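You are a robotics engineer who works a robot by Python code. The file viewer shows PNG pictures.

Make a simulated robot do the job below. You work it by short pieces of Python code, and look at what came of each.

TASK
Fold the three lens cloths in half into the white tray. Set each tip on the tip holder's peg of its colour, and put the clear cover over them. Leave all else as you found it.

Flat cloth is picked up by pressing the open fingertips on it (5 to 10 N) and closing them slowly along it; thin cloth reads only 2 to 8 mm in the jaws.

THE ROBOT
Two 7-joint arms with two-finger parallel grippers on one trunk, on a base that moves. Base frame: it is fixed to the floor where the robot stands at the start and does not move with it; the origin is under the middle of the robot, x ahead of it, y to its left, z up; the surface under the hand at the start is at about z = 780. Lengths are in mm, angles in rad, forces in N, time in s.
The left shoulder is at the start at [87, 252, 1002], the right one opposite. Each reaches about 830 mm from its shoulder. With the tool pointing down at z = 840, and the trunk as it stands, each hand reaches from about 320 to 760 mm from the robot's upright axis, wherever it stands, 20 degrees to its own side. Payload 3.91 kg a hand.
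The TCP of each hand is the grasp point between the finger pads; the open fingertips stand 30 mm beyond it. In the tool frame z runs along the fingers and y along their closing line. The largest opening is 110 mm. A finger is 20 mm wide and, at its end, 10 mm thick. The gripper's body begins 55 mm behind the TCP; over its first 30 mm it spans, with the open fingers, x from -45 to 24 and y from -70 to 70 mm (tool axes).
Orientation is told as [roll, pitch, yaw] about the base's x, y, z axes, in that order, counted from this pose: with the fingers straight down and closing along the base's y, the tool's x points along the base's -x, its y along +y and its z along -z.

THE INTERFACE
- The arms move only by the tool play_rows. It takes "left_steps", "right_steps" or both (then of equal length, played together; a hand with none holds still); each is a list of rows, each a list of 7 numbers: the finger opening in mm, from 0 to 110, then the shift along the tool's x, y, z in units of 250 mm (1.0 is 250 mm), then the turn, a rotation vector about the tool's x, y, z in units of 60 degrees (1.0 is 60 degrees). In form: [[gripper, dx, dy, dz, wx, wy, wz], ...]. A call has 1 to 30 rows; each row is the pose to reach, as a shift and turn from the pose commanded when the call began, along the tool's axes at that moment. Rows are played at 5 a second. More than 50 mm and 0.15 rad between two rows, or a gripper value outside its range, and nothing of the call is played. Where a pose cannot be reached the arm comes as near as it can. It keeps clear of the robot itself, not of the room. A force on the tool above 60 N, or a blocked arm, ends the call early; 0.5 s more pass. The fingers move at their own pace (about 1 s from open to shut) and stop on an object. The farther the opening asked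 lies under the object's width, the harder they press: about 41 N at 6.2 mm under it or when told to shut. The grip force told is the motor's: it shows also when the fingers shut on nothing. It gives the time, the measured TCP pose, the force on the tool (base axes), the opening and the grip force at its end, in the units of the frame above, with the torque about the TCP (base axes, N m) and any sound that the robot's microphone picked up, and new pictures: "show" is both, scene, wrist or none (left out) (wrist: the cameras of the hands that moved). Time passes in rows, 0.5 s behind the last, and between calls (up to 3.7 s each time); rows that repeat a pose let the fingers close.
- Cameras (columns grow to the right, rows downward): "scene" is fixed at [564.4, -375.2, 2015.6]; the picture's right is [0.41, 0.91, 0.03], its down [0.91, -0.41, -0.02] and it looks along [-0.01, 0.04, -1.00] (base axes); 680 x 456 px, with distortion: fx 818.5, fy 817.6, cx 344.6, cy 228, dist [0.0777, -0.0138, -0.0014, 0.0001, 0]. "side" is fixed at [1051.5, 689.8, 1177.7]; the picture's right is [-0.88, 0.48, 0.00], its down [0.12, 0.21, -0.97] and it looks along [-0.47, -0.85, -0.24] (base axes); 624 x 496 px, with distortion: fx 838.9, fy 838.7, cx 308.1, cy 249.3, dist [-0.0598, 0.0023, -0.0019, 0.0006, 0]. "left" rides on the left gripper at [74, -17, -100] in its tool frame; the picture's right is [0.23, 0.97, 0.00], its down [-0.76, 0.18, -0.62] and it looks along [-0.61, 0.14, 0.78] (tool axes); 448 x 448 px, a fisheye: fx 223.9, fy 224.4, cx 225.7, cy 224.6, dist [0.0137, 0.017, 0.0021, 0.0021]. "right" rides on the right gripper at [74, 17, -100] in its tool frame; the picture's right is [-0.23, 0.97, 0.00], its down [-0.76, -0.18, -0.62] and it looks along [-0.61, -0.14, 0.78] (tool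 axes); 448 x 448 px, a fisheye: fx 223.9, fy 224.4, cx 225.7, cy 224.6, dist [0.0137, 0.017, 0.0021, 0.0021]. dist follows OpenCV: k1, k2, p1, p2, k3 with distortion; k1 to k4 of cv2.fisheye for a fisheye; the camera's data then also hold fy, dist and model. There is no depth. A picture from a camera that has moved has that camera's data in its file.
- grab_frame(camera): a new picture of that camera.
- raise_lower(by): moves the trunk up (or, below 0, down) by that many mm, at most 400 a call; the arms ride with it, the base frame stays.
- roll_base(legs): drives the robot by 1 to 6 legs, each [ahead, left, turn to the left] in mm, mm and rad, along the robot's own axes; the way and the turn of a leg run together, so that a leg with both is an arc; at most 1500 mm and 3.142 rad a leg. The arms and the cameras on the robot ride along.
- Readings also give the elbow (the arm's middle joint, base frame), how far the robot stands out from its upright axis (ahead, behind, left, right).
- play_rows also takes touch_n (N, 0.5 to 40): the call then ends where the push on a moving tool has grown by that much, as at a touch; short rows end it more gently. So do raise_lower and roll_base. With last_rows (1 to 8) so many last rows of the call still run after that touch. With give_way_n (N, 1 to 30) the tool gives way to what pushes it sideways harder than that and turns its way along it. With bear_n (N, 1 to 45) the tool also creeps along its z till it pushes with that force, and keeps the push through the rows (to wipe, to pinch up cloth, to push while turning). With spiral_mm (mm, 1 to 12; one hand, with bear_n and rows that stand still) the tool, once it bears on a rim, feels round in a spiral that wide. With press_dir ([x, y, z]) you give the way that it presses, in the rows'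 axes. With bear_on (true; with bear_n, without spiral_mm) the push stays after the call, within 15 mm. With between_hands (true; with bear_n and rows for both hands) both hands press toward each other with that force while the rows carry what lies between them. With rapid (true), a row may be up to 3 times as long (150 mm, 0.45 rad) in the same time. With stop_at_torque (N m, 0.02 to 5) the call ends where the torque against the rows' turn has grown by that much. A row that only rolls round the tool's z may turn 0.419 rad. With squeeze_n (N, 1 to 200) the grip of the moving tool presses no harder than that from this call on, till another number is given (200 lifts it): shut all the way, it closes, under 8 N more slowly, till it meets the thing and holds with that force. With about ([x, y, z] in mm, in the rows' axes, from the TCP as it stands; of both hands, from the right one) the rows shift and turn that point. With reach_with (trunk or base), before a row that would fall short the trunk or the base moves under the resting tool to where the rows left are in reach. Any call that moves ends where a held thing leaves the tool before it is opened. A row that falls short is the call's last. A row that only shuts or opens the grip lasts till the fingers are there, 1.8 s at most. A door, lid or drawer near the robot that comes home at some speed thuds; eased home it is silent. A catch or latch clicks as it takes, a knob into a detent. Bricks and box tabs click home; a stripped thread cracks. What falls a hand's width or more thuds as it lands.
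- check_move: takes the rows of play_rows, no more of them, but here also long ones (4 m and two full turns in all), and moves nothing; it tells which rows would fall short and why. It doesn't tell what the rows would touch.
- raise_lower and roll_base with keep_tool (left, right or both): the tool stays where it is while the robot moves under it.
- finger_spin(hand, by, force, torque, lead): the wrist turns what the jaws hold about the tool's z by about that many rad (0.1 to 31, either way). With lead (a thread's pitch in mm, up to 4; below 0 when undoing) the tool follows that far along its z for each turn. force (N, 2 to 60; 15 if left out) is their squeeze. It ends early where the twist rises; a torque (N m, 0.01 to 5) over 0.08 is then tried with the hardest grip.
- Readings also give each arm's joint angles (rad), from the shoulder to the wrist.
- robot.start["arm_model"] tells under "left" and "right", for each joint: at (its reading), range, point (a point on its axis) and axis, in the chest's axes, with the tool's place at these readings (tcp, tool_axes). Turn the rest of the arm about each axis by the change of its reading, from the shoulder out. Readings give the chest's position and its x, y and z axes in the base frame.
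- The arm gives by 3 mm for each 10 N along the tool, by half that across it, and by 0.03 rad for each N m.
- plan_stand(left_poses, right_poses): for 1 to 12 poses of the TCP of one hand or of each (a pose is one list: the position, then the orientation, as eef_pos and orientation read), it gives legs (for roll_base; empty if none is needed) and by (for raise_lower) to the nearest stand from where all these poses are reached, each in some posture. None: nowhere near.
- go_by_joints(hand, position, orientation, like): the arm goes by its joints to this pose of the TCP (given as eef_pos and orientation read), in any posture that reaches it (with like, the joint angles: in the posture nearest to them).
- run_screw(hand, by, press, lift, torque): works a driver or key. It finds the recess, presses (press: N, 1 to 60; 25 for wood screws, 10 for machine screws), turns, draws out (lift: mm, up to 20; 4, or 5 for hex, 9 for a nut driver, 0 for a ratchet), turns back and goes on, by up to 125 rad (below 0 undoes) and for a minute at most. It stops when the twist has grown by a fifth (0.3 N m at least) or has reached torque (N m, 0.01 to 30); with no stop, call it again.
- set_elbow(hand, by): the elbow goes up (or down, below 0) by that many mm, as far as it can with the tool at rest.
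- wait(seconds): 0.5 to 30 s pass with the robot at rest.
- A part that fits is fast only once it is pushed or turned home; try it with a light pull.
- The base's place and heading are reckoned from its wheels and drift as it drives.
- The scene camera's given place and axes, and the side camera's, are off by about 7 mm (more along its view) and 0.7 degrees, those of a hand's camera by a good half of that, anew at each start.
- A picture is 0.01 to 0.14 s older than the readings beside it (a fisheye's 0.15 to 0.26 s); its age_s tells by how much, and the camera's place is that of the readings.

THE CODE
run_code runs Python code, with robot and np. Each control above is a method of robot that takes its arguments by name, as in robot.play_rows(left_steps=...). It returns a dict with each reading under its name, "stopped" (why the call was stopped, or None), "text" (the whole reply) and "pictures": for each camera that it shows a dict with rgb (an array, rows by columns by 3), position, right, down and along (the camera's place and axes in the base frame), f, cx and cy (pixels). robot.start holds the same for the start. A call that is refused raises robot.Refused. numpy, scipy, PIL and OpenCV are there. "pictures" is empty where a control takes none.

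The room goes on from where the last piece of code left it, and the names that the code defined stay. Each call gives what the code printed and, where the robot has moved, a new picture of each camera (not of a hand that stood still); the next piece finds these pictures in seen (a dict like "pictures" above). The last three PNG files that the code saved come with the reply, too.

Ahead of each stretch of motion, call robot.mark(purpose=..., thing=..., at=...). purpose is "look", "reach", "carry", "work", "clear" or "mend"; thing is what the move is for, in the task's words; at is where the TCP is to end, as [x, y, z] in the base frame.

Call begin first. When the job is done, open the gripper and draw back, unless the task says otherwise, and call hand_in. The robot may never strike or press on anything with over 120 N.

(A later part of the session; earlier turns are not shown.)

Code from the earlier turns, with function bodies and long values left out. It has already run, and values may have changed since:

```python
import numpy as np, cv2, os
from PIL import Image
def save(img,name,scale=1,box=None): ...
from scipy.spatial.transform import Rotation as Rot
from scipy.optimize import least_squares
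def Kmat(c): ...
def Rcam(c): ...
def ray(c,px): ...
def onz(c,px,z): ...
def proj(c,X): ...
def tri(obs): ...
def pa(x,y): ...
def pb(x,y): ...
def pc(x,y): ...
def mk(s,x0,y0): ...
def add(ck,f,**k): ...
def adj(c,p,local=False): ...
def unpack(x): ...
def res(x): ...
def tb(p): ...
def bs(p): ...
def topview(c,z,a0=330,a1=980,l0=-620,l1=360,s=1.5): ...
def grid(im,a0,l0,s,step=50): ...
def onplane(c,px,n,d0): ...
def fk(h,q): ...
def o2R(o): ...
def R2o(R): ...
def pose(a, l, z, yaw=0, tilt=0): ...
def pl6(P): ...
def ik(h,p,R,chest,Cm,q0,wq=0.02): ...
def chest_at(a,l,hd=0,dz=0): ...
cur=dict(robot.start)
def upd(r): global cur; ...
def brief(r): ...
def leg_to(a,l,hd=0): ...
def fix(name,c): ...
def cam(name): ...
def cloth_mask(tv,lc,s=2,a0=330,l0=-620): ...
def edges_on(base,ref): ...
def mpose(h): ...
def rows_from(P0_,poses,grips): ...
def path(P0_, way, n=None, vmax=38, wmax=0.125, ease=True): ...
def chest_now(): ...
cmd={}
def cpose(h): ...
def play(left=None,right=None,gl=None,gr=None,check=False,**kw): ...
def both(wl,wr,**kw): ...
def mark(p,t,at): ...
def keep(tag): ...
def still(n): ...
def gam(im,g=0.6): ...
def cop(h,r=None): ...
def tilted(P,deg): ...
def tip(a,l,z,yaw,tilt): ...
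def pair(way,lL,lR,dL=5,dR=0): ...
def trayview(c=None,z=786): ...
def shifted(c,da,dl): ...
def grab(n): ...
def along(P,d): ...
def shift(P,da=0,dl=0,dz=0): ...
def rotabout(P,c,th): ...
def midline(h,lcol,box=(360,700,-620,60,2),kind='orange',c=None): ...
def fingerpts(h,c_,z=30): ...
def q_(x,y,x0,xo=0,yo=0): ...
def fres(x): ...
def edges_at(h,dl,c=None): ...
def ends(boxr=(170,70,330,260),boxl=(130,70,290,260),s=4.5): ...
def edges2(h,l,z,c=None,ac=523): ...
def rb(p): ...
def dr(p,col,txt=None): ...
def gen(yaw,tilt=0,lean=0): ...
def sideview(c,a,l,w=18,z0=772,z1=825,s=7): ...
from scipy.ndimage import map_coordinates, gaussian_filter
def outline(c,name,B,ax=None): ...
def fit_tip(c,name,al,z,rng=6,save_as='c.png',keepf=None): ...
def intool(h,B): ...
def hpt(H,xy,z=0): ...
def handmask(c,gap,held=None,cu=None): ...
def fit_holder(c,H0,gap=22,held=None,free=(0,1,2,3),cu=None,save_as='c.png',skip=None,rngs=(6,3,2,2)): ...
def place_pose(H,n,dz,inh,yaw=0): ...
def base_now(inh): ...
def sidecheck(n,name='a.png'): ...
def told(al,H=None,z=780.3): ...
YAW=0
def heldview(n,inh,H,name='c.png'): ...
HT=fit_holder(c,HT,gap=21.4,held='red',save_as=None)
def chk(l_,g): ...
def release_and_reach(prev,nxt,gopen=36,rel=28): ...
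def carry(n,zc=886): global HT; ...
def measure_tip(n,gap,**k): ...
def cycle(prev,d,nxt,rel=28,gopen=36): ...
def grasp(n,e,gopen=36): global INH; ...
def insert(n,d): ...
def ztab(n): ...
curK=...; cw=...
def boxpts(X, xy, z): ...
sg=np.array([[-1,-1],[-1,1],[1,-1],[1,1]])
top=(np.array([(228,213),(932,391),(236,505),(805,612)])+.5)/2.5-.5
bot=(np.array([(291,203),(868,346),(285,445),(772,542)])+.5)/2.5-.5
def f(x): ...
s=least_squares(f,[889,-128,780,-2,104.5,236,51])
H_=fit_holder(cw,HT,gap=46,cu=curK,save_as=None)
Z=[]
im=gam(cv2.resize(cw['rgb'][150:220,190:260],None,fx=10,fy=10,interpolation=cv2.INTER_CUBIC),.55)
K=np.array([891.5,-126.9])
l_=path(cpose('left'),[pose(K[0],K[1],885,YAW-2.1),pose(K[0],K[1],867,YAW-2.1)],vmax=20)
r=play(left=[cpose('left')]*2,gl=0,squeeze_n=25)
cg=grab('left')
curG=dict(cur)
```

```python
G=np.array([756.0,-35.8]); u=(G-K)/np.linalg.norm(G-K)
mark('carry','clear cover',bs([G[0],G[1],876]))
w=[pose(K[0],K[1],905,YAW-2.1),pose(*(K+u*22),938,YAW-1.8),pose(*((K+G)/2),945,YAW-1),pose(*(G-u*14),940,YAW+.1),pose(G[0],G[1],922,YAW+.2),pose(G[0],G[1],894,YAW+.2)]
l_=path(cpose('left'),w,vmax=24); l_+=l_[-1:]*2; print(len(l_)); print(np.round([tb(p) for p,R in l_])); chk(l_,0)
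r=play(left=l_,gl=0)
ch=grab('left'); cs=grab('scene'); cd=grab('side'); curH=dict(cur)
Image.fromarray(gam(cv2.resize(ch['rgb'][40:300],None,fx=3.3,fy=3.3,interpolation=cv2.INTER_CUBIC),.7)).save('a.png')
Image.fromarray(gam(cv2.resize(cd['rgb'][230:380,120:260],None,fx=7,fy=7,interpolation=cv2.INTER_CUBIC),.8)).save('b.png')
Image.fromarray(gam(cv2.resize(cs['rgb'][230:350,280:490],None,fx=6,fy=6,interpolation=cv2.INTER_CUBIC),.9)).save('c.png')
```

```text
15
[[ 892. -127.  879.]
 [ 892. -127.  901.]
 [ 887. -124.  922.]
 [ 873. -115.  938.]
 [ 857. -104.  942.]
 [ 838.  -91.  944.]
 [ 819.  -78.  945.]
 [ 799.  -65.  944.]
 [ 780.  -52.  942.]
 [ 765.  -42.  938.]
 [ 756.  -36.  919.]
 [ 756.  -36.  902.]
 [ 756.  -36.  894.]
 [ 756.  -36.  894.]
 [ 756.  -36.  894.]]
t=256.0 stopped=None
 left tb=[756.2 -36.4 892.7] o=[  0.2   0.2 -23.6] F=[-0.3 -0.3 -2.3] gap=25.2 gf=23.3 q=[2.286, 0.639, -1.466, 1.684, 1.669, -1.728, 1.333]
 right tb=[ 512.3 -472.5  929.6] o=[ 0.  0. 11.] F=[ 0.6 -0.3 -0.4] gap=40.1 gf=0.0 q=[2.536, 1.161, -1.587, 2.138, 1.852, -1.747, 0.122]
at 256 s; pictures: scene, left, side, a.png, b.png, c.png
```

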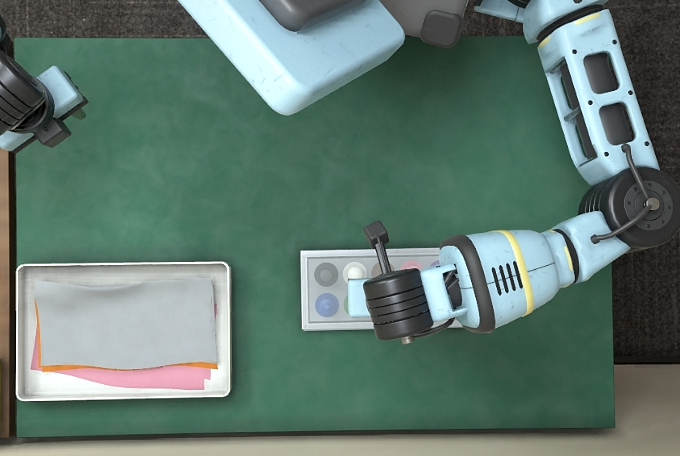

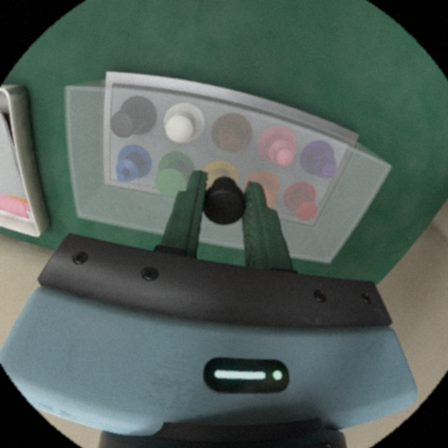

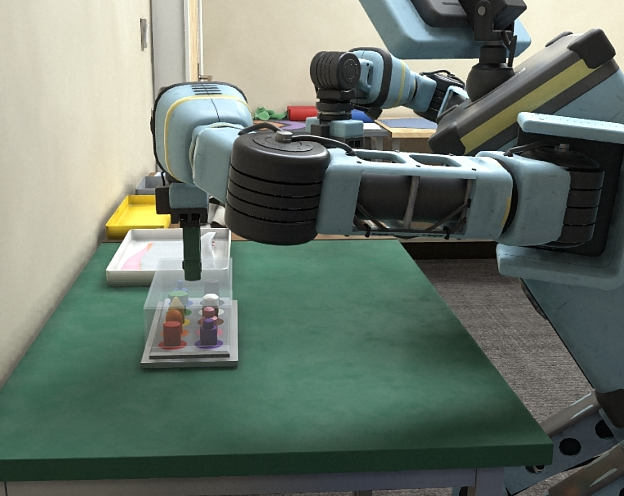

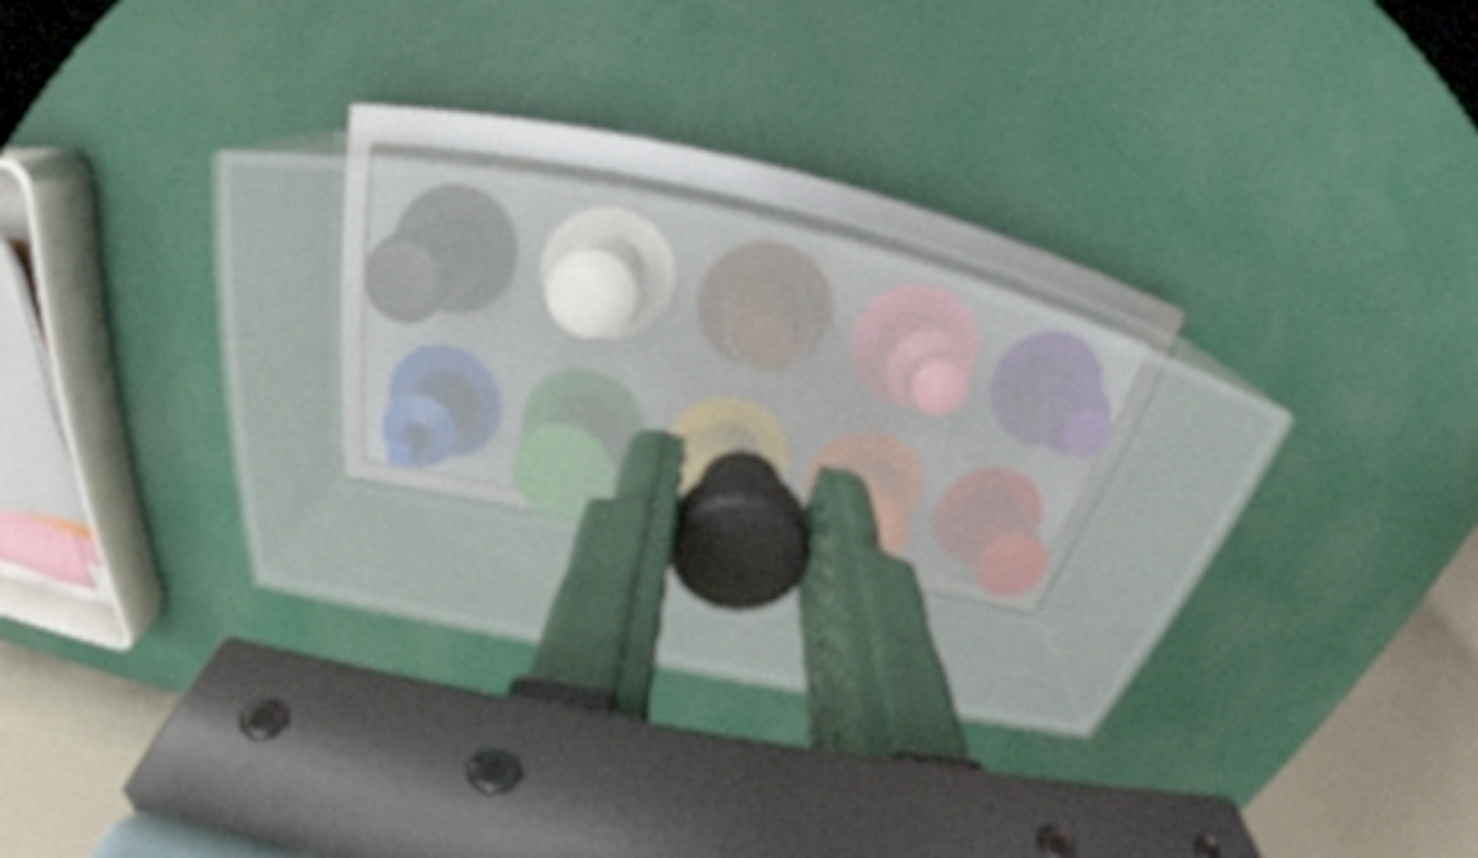

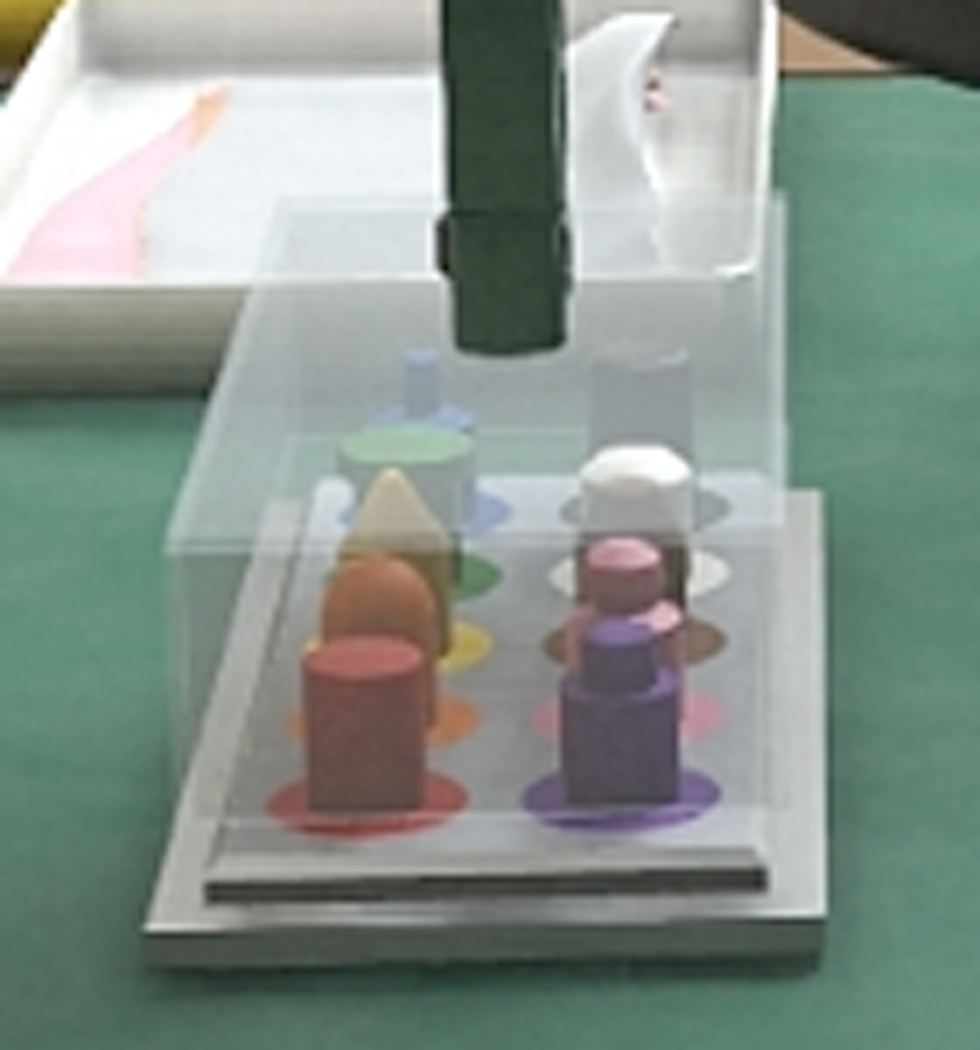

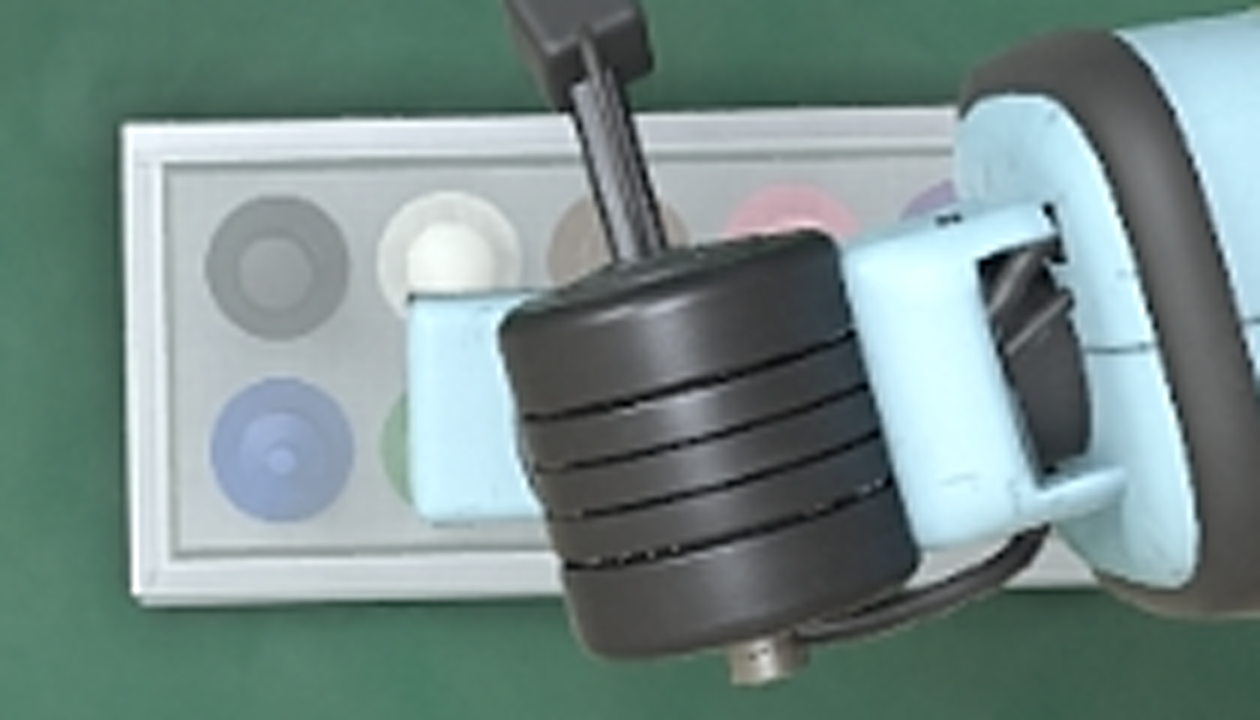

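```python
def linefit(c,segs,X,ptsf,free,rngs=(3,2,1.5),step=3,mask=None):
    # segs: list of (p0,p1) in model coords (x,y,z); ptsf(X,P)->base points
    img=gaussian_filter((c['rgb']/255.)**.6,(.6,.6,0)); X=np.array(X,float); free=list(free)
    def pts(X):
        Ps=[];Ts=[]
        for p0,p1,n in segs(X):
            t=np.linspace(0,1,n)[:,None]; P=np.array(p0)*(1-t)+np.array(p1)*t; Ps.append(P); Ts.append(np.tile((np.array(p1)-p0)/np.linalg.norm(np.array(p1)-p0),(n,1)))
        return np.vstack(Ps),np.vstack(Ts)
    for rg in rngs:
        P,T=pts(X); u=proj(c,ptsf(X,P)); tg=proj(c,ptsf(X,P+T*.5))-u; nr=np.c_[tg[:,1],-tg[:,0]]; nr/=np.linalg.norm(nr,axis=1,keepdims=True)
        ds=np.arange(-rg-1,rg+1.01,.25); Pp=u[:,None]+ds[None,:,None]*nr[:,None]
        v=np.stack([map_coordinates(img[...,k],[Pp[...,1],Pp[...,0]],order=1) for k in range(3)],-1)**(1/.6)
        g=np.linalg.norm(v[:,8:]-v[:,:-8],axis=-1); dm=ds[4:-4]; k=g.argmax(1)
        w=np.maximum(g-.7*g.max(1,keepdims=True),0)*(np.abs(dm[None]-dm[k][:,None])<2); off=(w*dm).sum(1)/(w.sum(1)+1e-9)
        ok=(k>0)&(k<len(dm)-1)&(g.max(1)>.02)
        if mask is not None: ui=np.clip(u.astype(int),0,447); ok&=mask[ui[:,1],ui[:,0]]==0
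        tgt=u+off[:,None]*nr
        def f(x):
            Xh=X.copy(); Xh[free]=x; return ((proj(c,ptsf(Xh,pts(Xh)[0][ok]))-tgt[ok])*nr[ok]).sum(1)
        s=least_squares(f,X[free],loss='cauchy',f_scale=.4); X[free]=s.x
    print(np.round(X,2),'n',ok.sum(),'rms %.2f'%np.sqrt(np.median(s.fun**2)))
    return X,proj(c,ptsf(X,pts(X)[0])),ok
pf=lambda X,P: boxpts(X[:6],P[:,:2],P[:,2])
def covsegs(X):
    w,L,h=X[6]/2,X[7]/2,X[8]
    return [((-w,-L+3,h),(-w,-L+25,h),10),((-w,L-25,h),(-w,L-3,h),10),((w,-L+3,h),(w,L-3,h),60),((-w+3,-L,h),(w-3,-L,h),30),((-w+3,L,h),(w-3,L,h),30)]
mk=cv2.dilate(handmask(ch,25.2,cu=curH),np.ones((9,9),np.uint8))
print('on table, hover'); Xa,_,_=linefit(cw,covsegs,[891.9,-126.1,780.5,-2.4,0,0,106,236,51],pf,[0,1,3,6,7],mask=cv2.dilate(handmask(cw,46,cu=curK),np.ones((9,9),np.uint8)))
print('on table, gripped'); Xb,_,_=linefit(cg,covsegs,[891.9,-126.1,780.5,-2.4,0,0,106,236,51],pf,[0,1,3,6,7],mask=cv2.dilate(handmask(cg,25.2,cu=curG),np.ones((9,9),np.uint8)))
print('held'); Xc,uc,okc=linefit(ch,covsegs,[756.5,-36,807.1,0,0,0,106,236,51],pf,[0,1,3,6,7],mask=mk)
Hh=fit_holder(ch,HT,gap=25.2,cu=curH,save_as=None); Hh6=fit_holder(ch,Hh,gap=25.2,cu=curH,save_as=None,free=range(6))
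im=gam(cv2.resize(ch['rgb'][40:300],None,fx=3.3,fy=3.3,interpolation=cv2.INTER_CUBIC),.7)
for p,o in zip(uc,okc):
    v=(p-[0,40]+.5)*3.3-.5; cv2.circle(im,(int(round(v[0])),int(round(v[1]))),1,(0,255,255) if o else (255,0,0),-1)
Image.fromarray(im).save('a.png')
# side camera, real frame
def sp(x,y): return [120+(x+.5)/7-.5,230+(y+.5)/7-.5]
for nm,pp,l in (('cover top near',[(165,548),(779,541)],85.5),('cover bottom near',[(178,822),(772,812)],85.5),('cover top far',[(278,203),(786,199)],-150.5),('platform near',[(206,900),(768,889)],81.5),('plate near',[(144,932),(828,917)],91.5),('plate far',[(268,499),(822,491)],-156.5)):
    q=[]
    for p in pp:
        dd=tb(np.array(cd['position'])+ray(cd,np.array([sp(*p)]))[0])-tb(np.array(cd['position'])); o=tb(np.array(cd['position'])); q.append(o+dd*(l-o[1])/dd[1])
    q=np.array(q); print(nm,np.round(q,1).tolist(),'mid %.1f w %.1f'%(q[:,0].mean(),q[0,0]-q[1,0]))
```

```text
on table, hover
[ 892.01 -126.11  780.5    -2.43    0.      0.    108.17  237.2    51.  ] n 113 rms 0.26
on table, gripped
[ 892.09 -126.    780.5    -2.39    0.      0.    107.48  237.36   51.  ] n 99 rms 0.14
held
[756.34 -36.   807.1   -0.04   0.     0.   108.05 237.23  51.  ] n 116 rms 0.15
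holder [756.07 -35.84 799.25  -0.03   0.     0.  ] n 275 rms 0.12 dr 0.12
holder [756.07 -35.86 799.24  -0.     0.16  -0.34] n 276 rms 0.11 dr 0.12
cover top near [[795.1, 85.5, 858.0], [689.6, 85.5, 857.4]] mid 742.4 w 105.5
cover bottom near [[795.1, 85.5, 807.8], [691.7, 85.5, 807.5]] mid 743.4 w 103.4
cover top far [[797.4, -150.5, 857.7], [690.5, -150.5, 857.1]] mid 744.0 w 107.0
platform near [[791.3, 81.5, 791.6], [692.7, 81.5, 791.5]] mid 742.0 w 98.6
plate near [[801.1, 91.5, 789.7], [682.1, 91.5, 789.9]] mid 741.6 w 119.0
plate far [[802.7, -156.5, 790.5], [683.9, -156.5, 790.2]] mid 743.3 w 118.8
at 256 s; pictures: a.png
```

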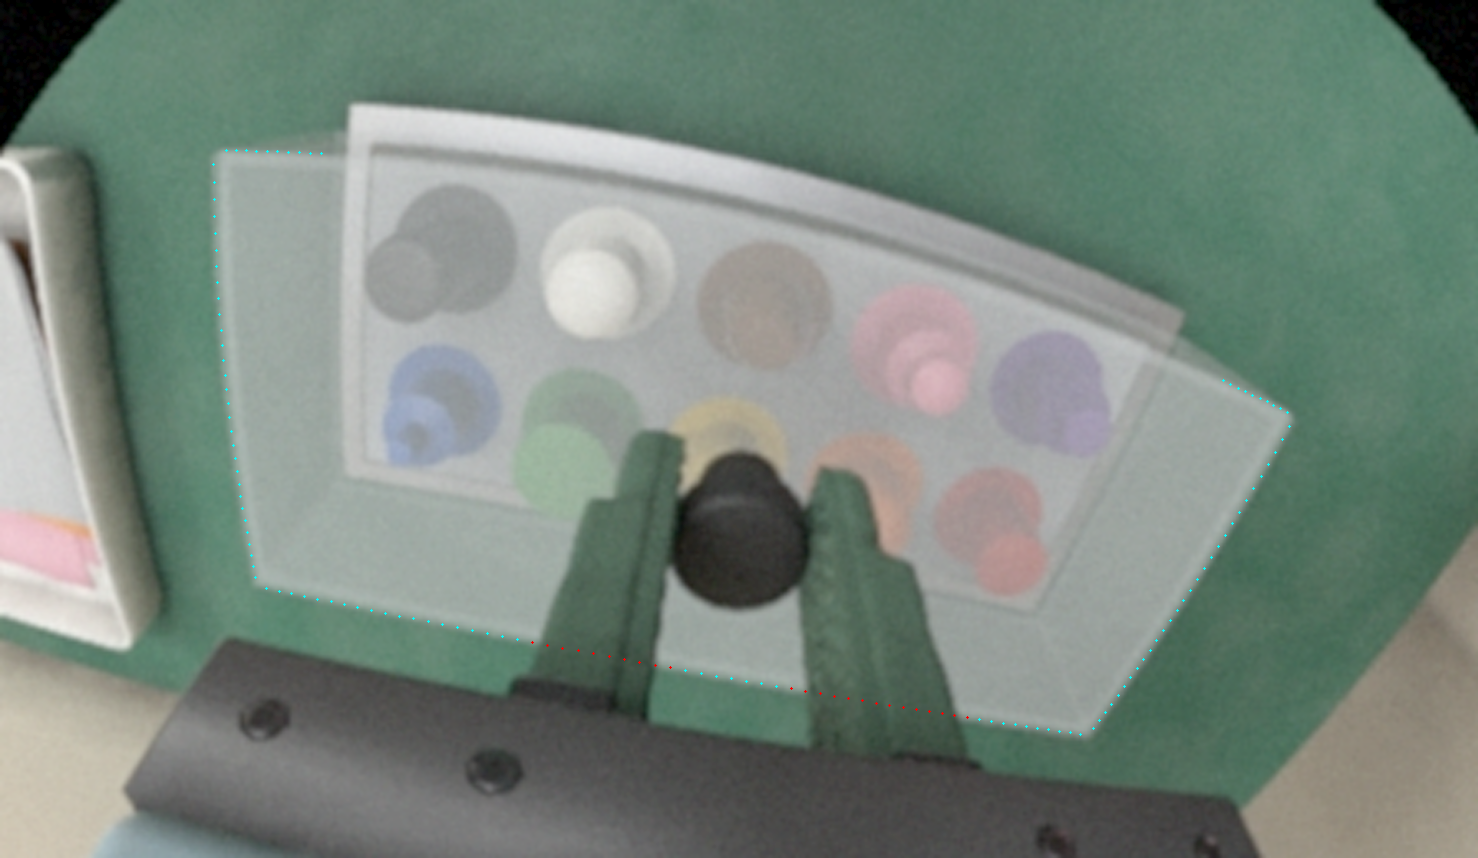

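```python
P=cpose('left'); z0=tb(mpose('left')[0])[2]
mark('carry','clear cover',shift(P,-.5,0,-18)[0])
l_=[shift(P,-.5,0,dz) for dz in(-2,-5,-8,-11,-13.5,-15.5,-17,-18.5,-20,-21,-22)]
r=play(left=l_,gl=0,touch_n=7)
print('down by',z0-tb(mpose('left')[0])[2], r['text'])
ch=grab('left'); cs=grab('scene'); cd=grab('side'); curH=dict(cur)
Image.fromarray(gam(cv2.resize(ch['rgb'][40:300],None,fx=3.3,fy=3.3,interpolation=cv2.INTER_CUBIC),.7)).save('a.png')
Image.fromarray(gam(cv2.resize(cd['rgb'][230:380,120:260],None,fx=7,fy=7,interpolation=cv2.INTER_CUBIC),.8)).save('b.png')
```

```text
t=258.8 stopped=stopped in row 11 (left hand): the force on the tool changed by as much as was asked; the commanded pose now lies on the row's line, as far along as the tool got
 left tb=[756.2 -36.2 876.6] o=[  0.1   0.1 -23.6] F=[-0.2 -0.2  0.2] gap=25.2 gf=23.3 q=[2.269, 0.648, -1.494, 1.696, 1.651, -1.688, 1.333]
 right tb=[ 512.1 -472.5  929.5] o=[ 0.  0. 11.] F=[ 0.6  0.1 -0.2] gap=40.1 gf=0.1 q=[2.534, 1.161, -1.588, 2.14, 1.85, -1.745, 0.122]
down by 16.100000000000023 time_s: 258.8
left_eef_pos: [674.9, -343.0, 876.6]
left_orientation: [0.002, 0.002, -0.412]
left_force: [-0.3, -0.1, 0.2]
left_ft_torque: [-0.02, -0.03, -0.01]
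left_finger_gap: 25.2
left_grasp_force: 23.3
left_joint angles: [2.269, 0.648, -1.494, 1.696, 1.651, -1.688, 1.333]
left_elbow: [699.0, -37.9, 1029.0]
right_eef_pos: [273.4, -640.9, 929.5]
right_orientation: [0.0, 0.0, 0.192]
right_force: [0.6, -0.2, -0.2]
right_ft_torque: [0.05, 0.07, 0.0]
right_finger_gap: 40.1
right_grasp_force: 0.1
right_joint angles: [2.534, 1.161, -1.588, 2.14, 1.85, -1.745, 0.122]
right_elbow: [-22.1, -706.0, 1057.8]
left joints allow a turn about the tool's z of: [4.189, -1.571]
trunk travel left (down, up): [-264.0, 251.0]
robot x, y, heading: [141.2, -136.1, -0.691]
stands out: [600.0, 320.0, 500.0, 610.0]
chest position: [195.6, -179.1, 1016.3]
chest axes: [[0.6285, -0.5175, -0.5806], [0.6356, 0.772, 0.0], [0.4482, -0.3691, 0.8142]]
stopped in row 11 (left hand): the force on the tool changed by as much as was asked; the commanded pose now lies on the row's line, as far along as the tool got
at 259 s; pictures: scene, left, side, a.png, b.png
```

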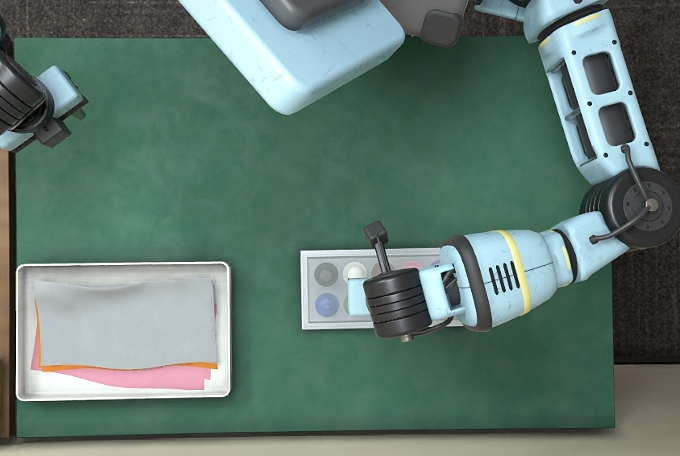

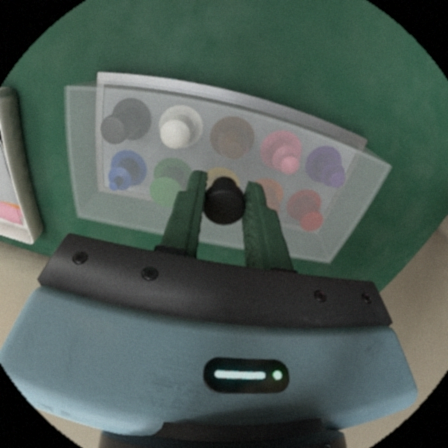

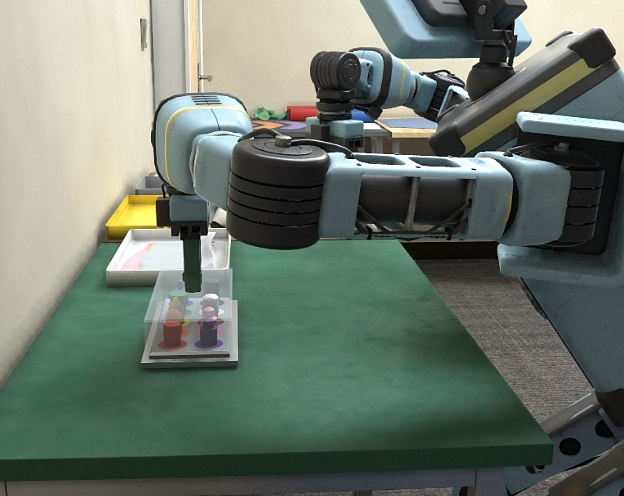

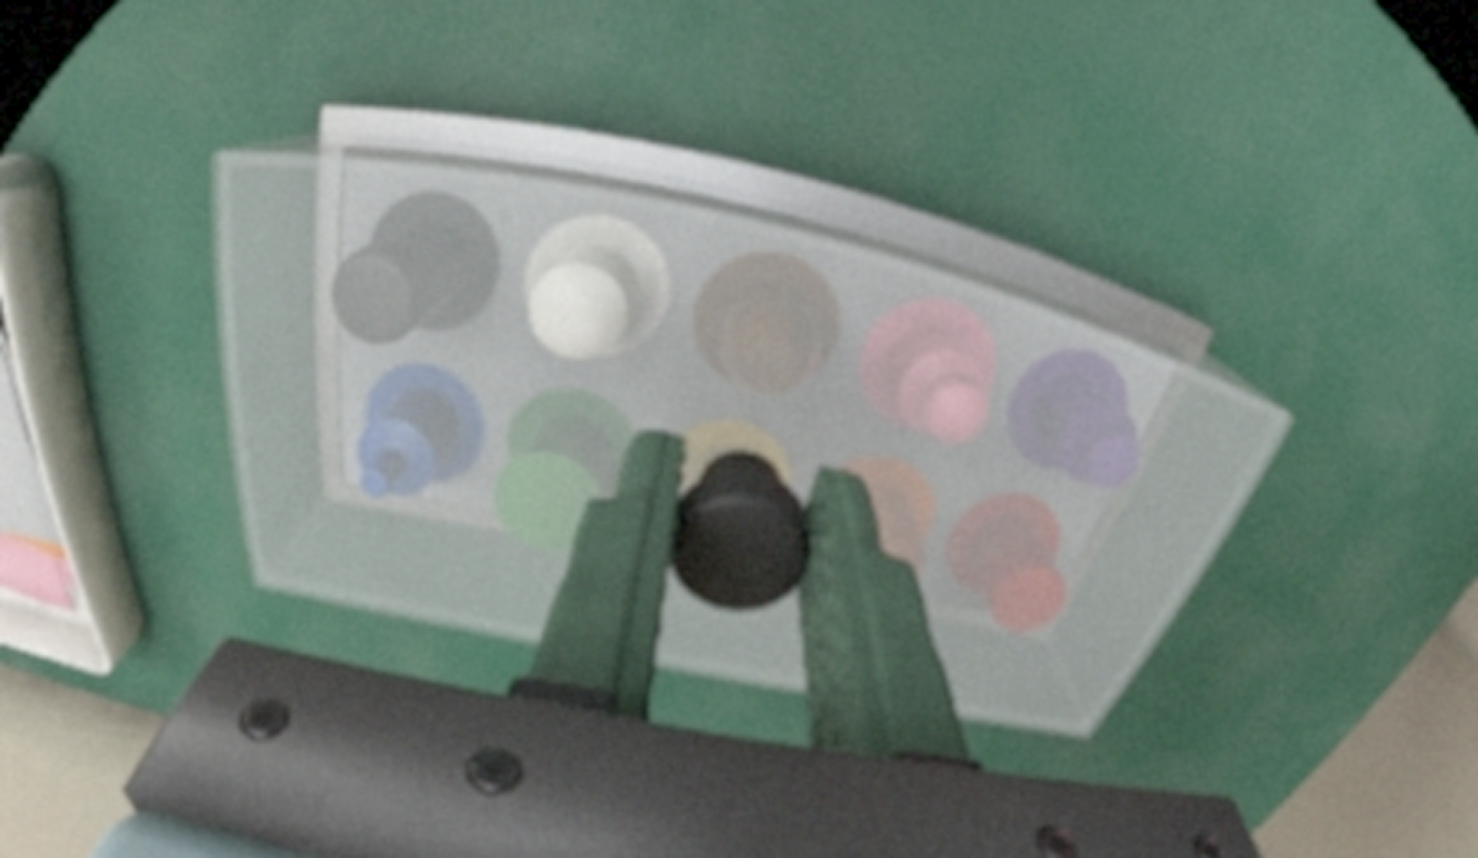

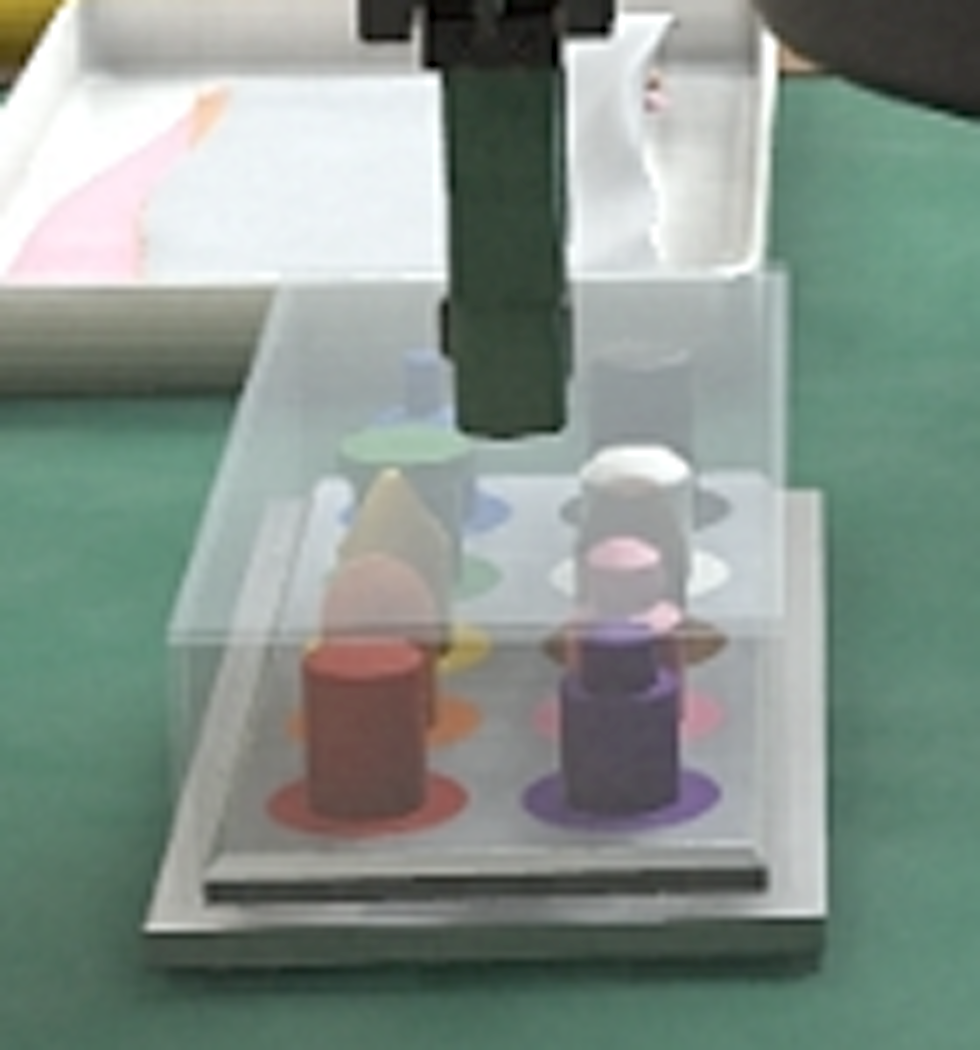

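```python
for nm,pp,l in (('cover top near',[(168,638),(780,631)],85.5),('cover top far',[(280,280),(786,274)],-150.5)):
    q=[]
    for p in pp:
        o=tb(np.array(cd['position'])); dd=tb(np.array(cd['position'])+ray(cd,np.array([sp(*p)]))[0])-o; q.append(o+dd*(l-o[1])/dd[1])
    q=np.array(q); print(nm,np.round(q,1).tolist())
assert q[:,2].max()<844
cmd.clear(); P=cpose('left'); p=tb(P[0])
E=pose(600,160,945,YAW)
mark('clear','clear cover',E[0])
l_=[P,P]+path(P,[shift(P,0,0,36),pose(p[0]-18,p[1]+22,938,YAW),E],vmax=36); chk(l_,46)
r=play(left=l_,gl=46)
cs=grab('scene'); cd=grab('side')
Image.fromarray(gam(cv2.resize(cs['rgb'][230:350,280:490],None,fx=6,fy=6,interpolation=cv2.INTER_CUBIC),.9)).save('a.png')
Image.fromarray(gam(cv2.resize(cd['rgb'][210:380,95:260],None,fx=6,fy=6,interpolation=cv2.INTER_CUBIC),.8)).save('b.png')
Image.fromarray(cv2.resize(cs['rgb'][250:415,5:245],None,fx=5,fy=5,interpolation=cv2.INTER_CUBIC)).save('c.png')
```

```text
cover top near [[795.3, 85.5, 841.7], [689.7, 85.5, 841.0]]
cover top far [[797.7, -150.5, 840.9], [690.7, -150.5, 840.6]]
t=261.8 stopped=None
 left tb=[599.4 160.4 944.7] o=[ -0.1   0.1 -24.1] F=[-0.3 -0.1 -0.5] gap=45.9 gf=0.0 q=[2.388, 1.354, -1.272, 2.374, 1.969, -1.869, 1.356]
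 right tb=[ 512.  -472.5  929.6] o=[ 0.1  0.  11. ] F=[ 0.6 -0.1 -0.3] gap=40.1 gf=0.1 q=[2.534, 1.161, -1.588, 2.138, 1.85, -1.745, 0.12]
at 262 s; pictures: scene, left, side, a.png, b.png, c.png
```

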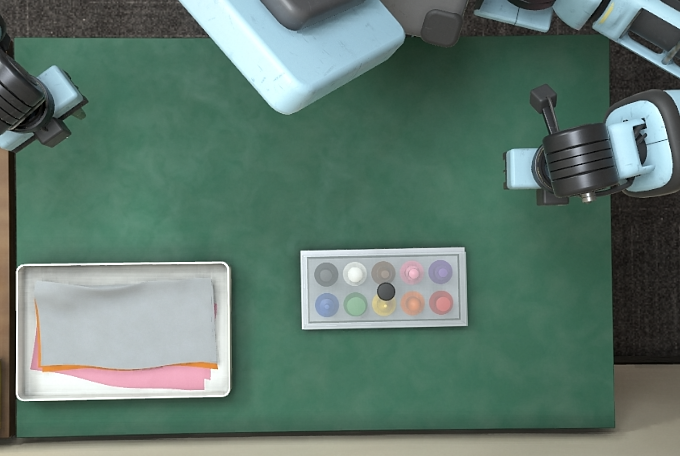

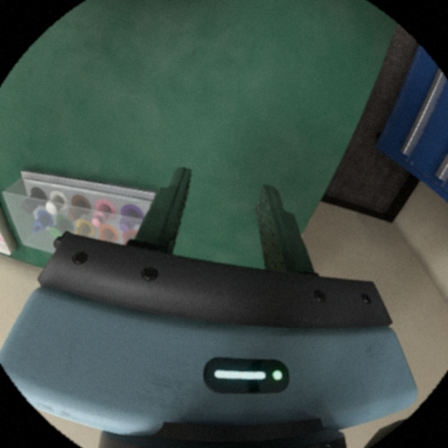

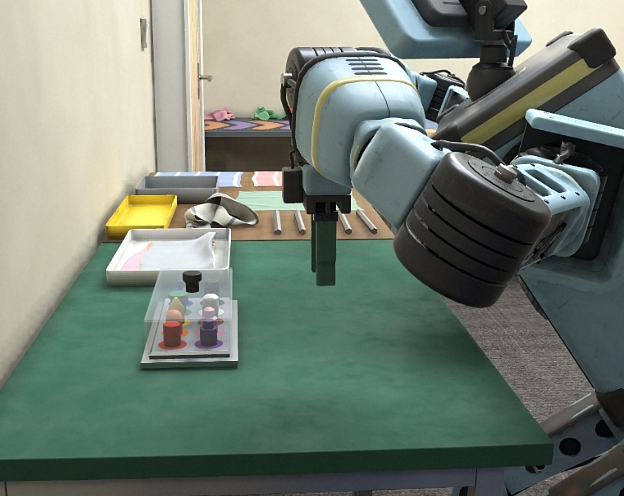

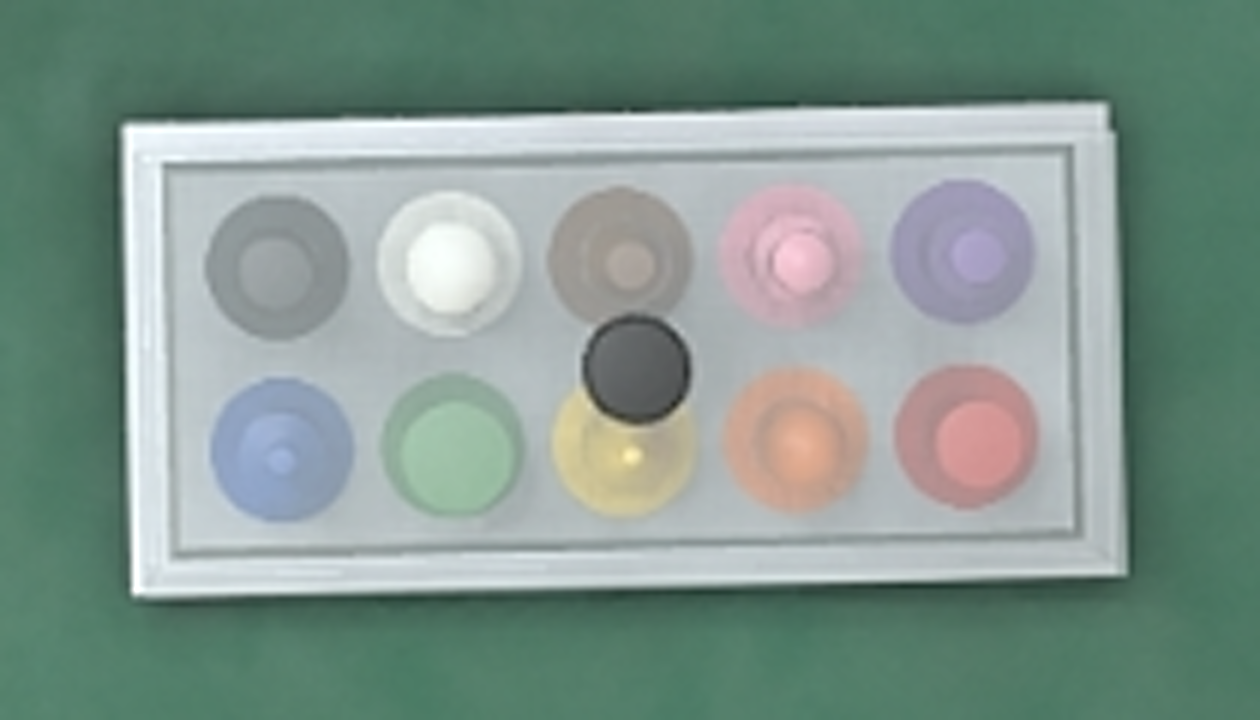

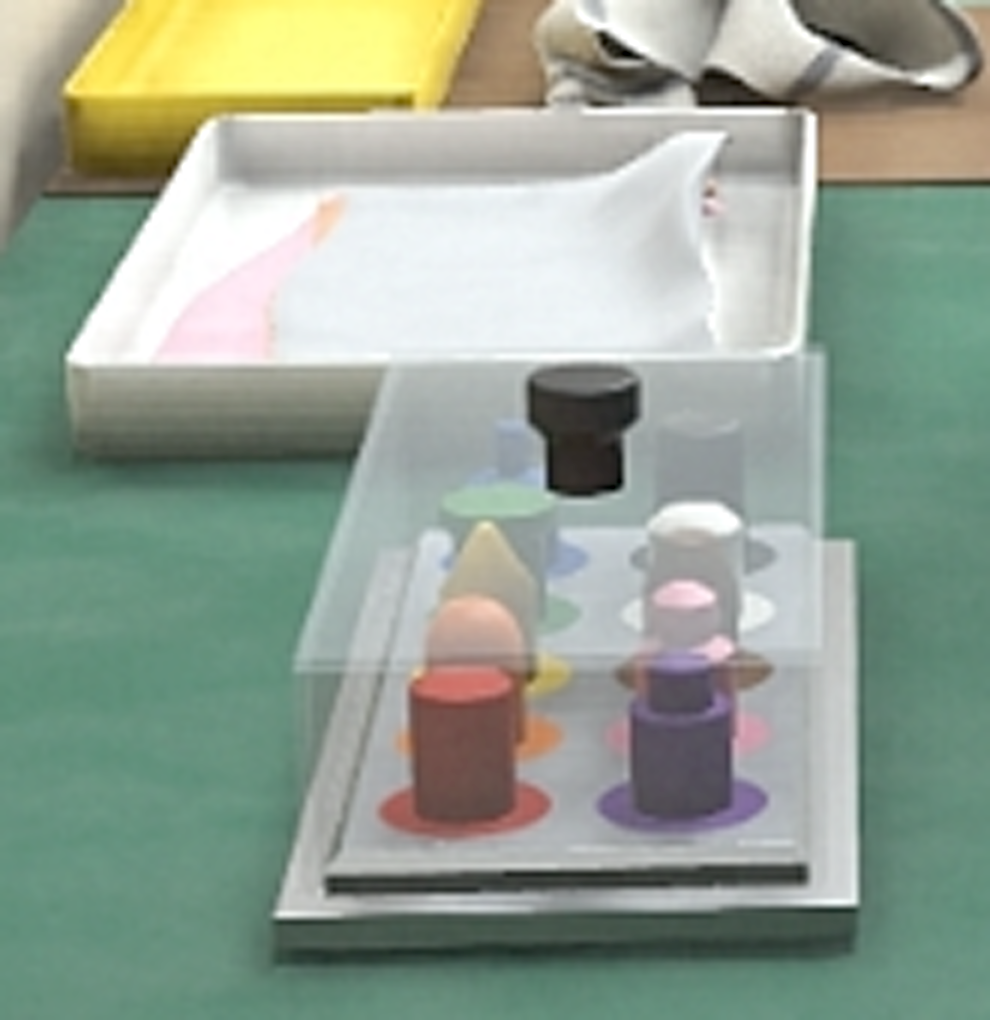

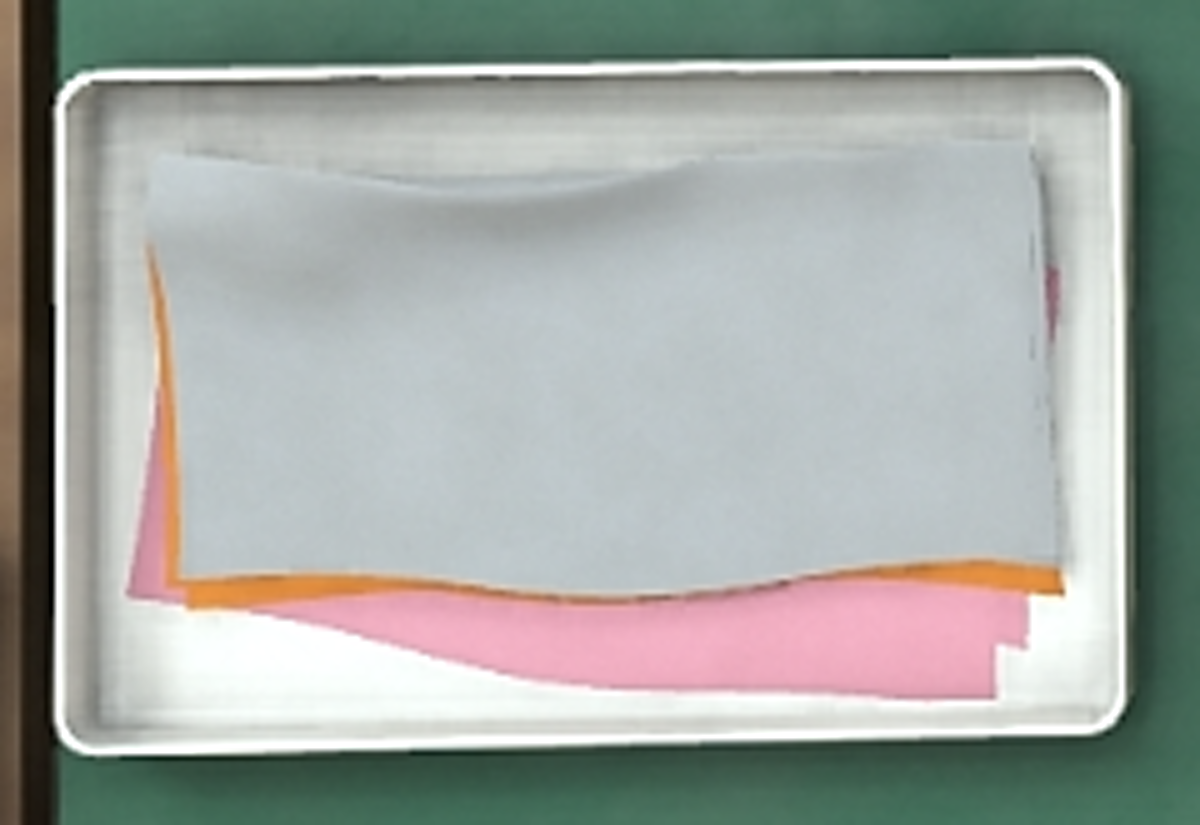

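```python
s0=robot.start['pictures']
Image.fromarray(np.vstack([s0['scene']['rgb'],cs['rgb']])).resize((1020,1368)).save('a.png')
Image.fromarray(np.hstack([s0['side']['rgb'],cd['rgb']])).save('b.png')
def at_l(px,l):
    o=tb(np.array(cd['position'])); dd=tb(np.array(cd['position'])+ray(cd,np.array([px]))[0])-o; return o+dd*(l-o[1])/dd[1]
def s6(x,y): return [95+(x+.5)/6-.5,210+(y+.5)/6-.5]
def c5(x,y): return [5+(x+.5)/5-.5,250+(y+.5)/5-.5]
for z in (800,815): print('bulge',tb(onz(cs,np.array(c5(490,200)),z)),'corner',tb(onz(cs,np.array(c5(155,155)),z)))
print('rim',tb(onz(cs,np.array(c5(1120,400)),812)),tb(onz(cs,np.array(c5(60,400)),812)))
for l in (-420,-460,-500,-540): print(l,at_l(s6(724,132),l))
print('near rim',at_l(s6(300,360),-262),'far rim',at_l(s6(500,114),-578))
Image.fromarray(cv2.resize(cd['rgb'][220:290,100:240],None,fx=9,fy=9,interpolation=cv2.INTER_CUBIC)).save('c.png')
```

```text
bulge [ 737.89 -446.47  800.  ] corner [ 722.94 -542.55  800.  ]
bulge [ 737.08 -442.37  815.  ] corner [ 722.31 -537.26  815.  ]
rim [ 799.08 -261.53  812.  ] [ 792.74 -565.36  812.  ]
-420 [ 723.05 -420.    836.34]
-460 [ 724.37 -460.    827.24]
-500 [ 725.68 -500.    818.14]
-540 [ 727.   -540.    809.04]
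near rim [ 833.09 -262.    810.59] far rim [ 801.92 -578.    807.36]
at 262 s; pictures: a.png, b.png, c.png
```

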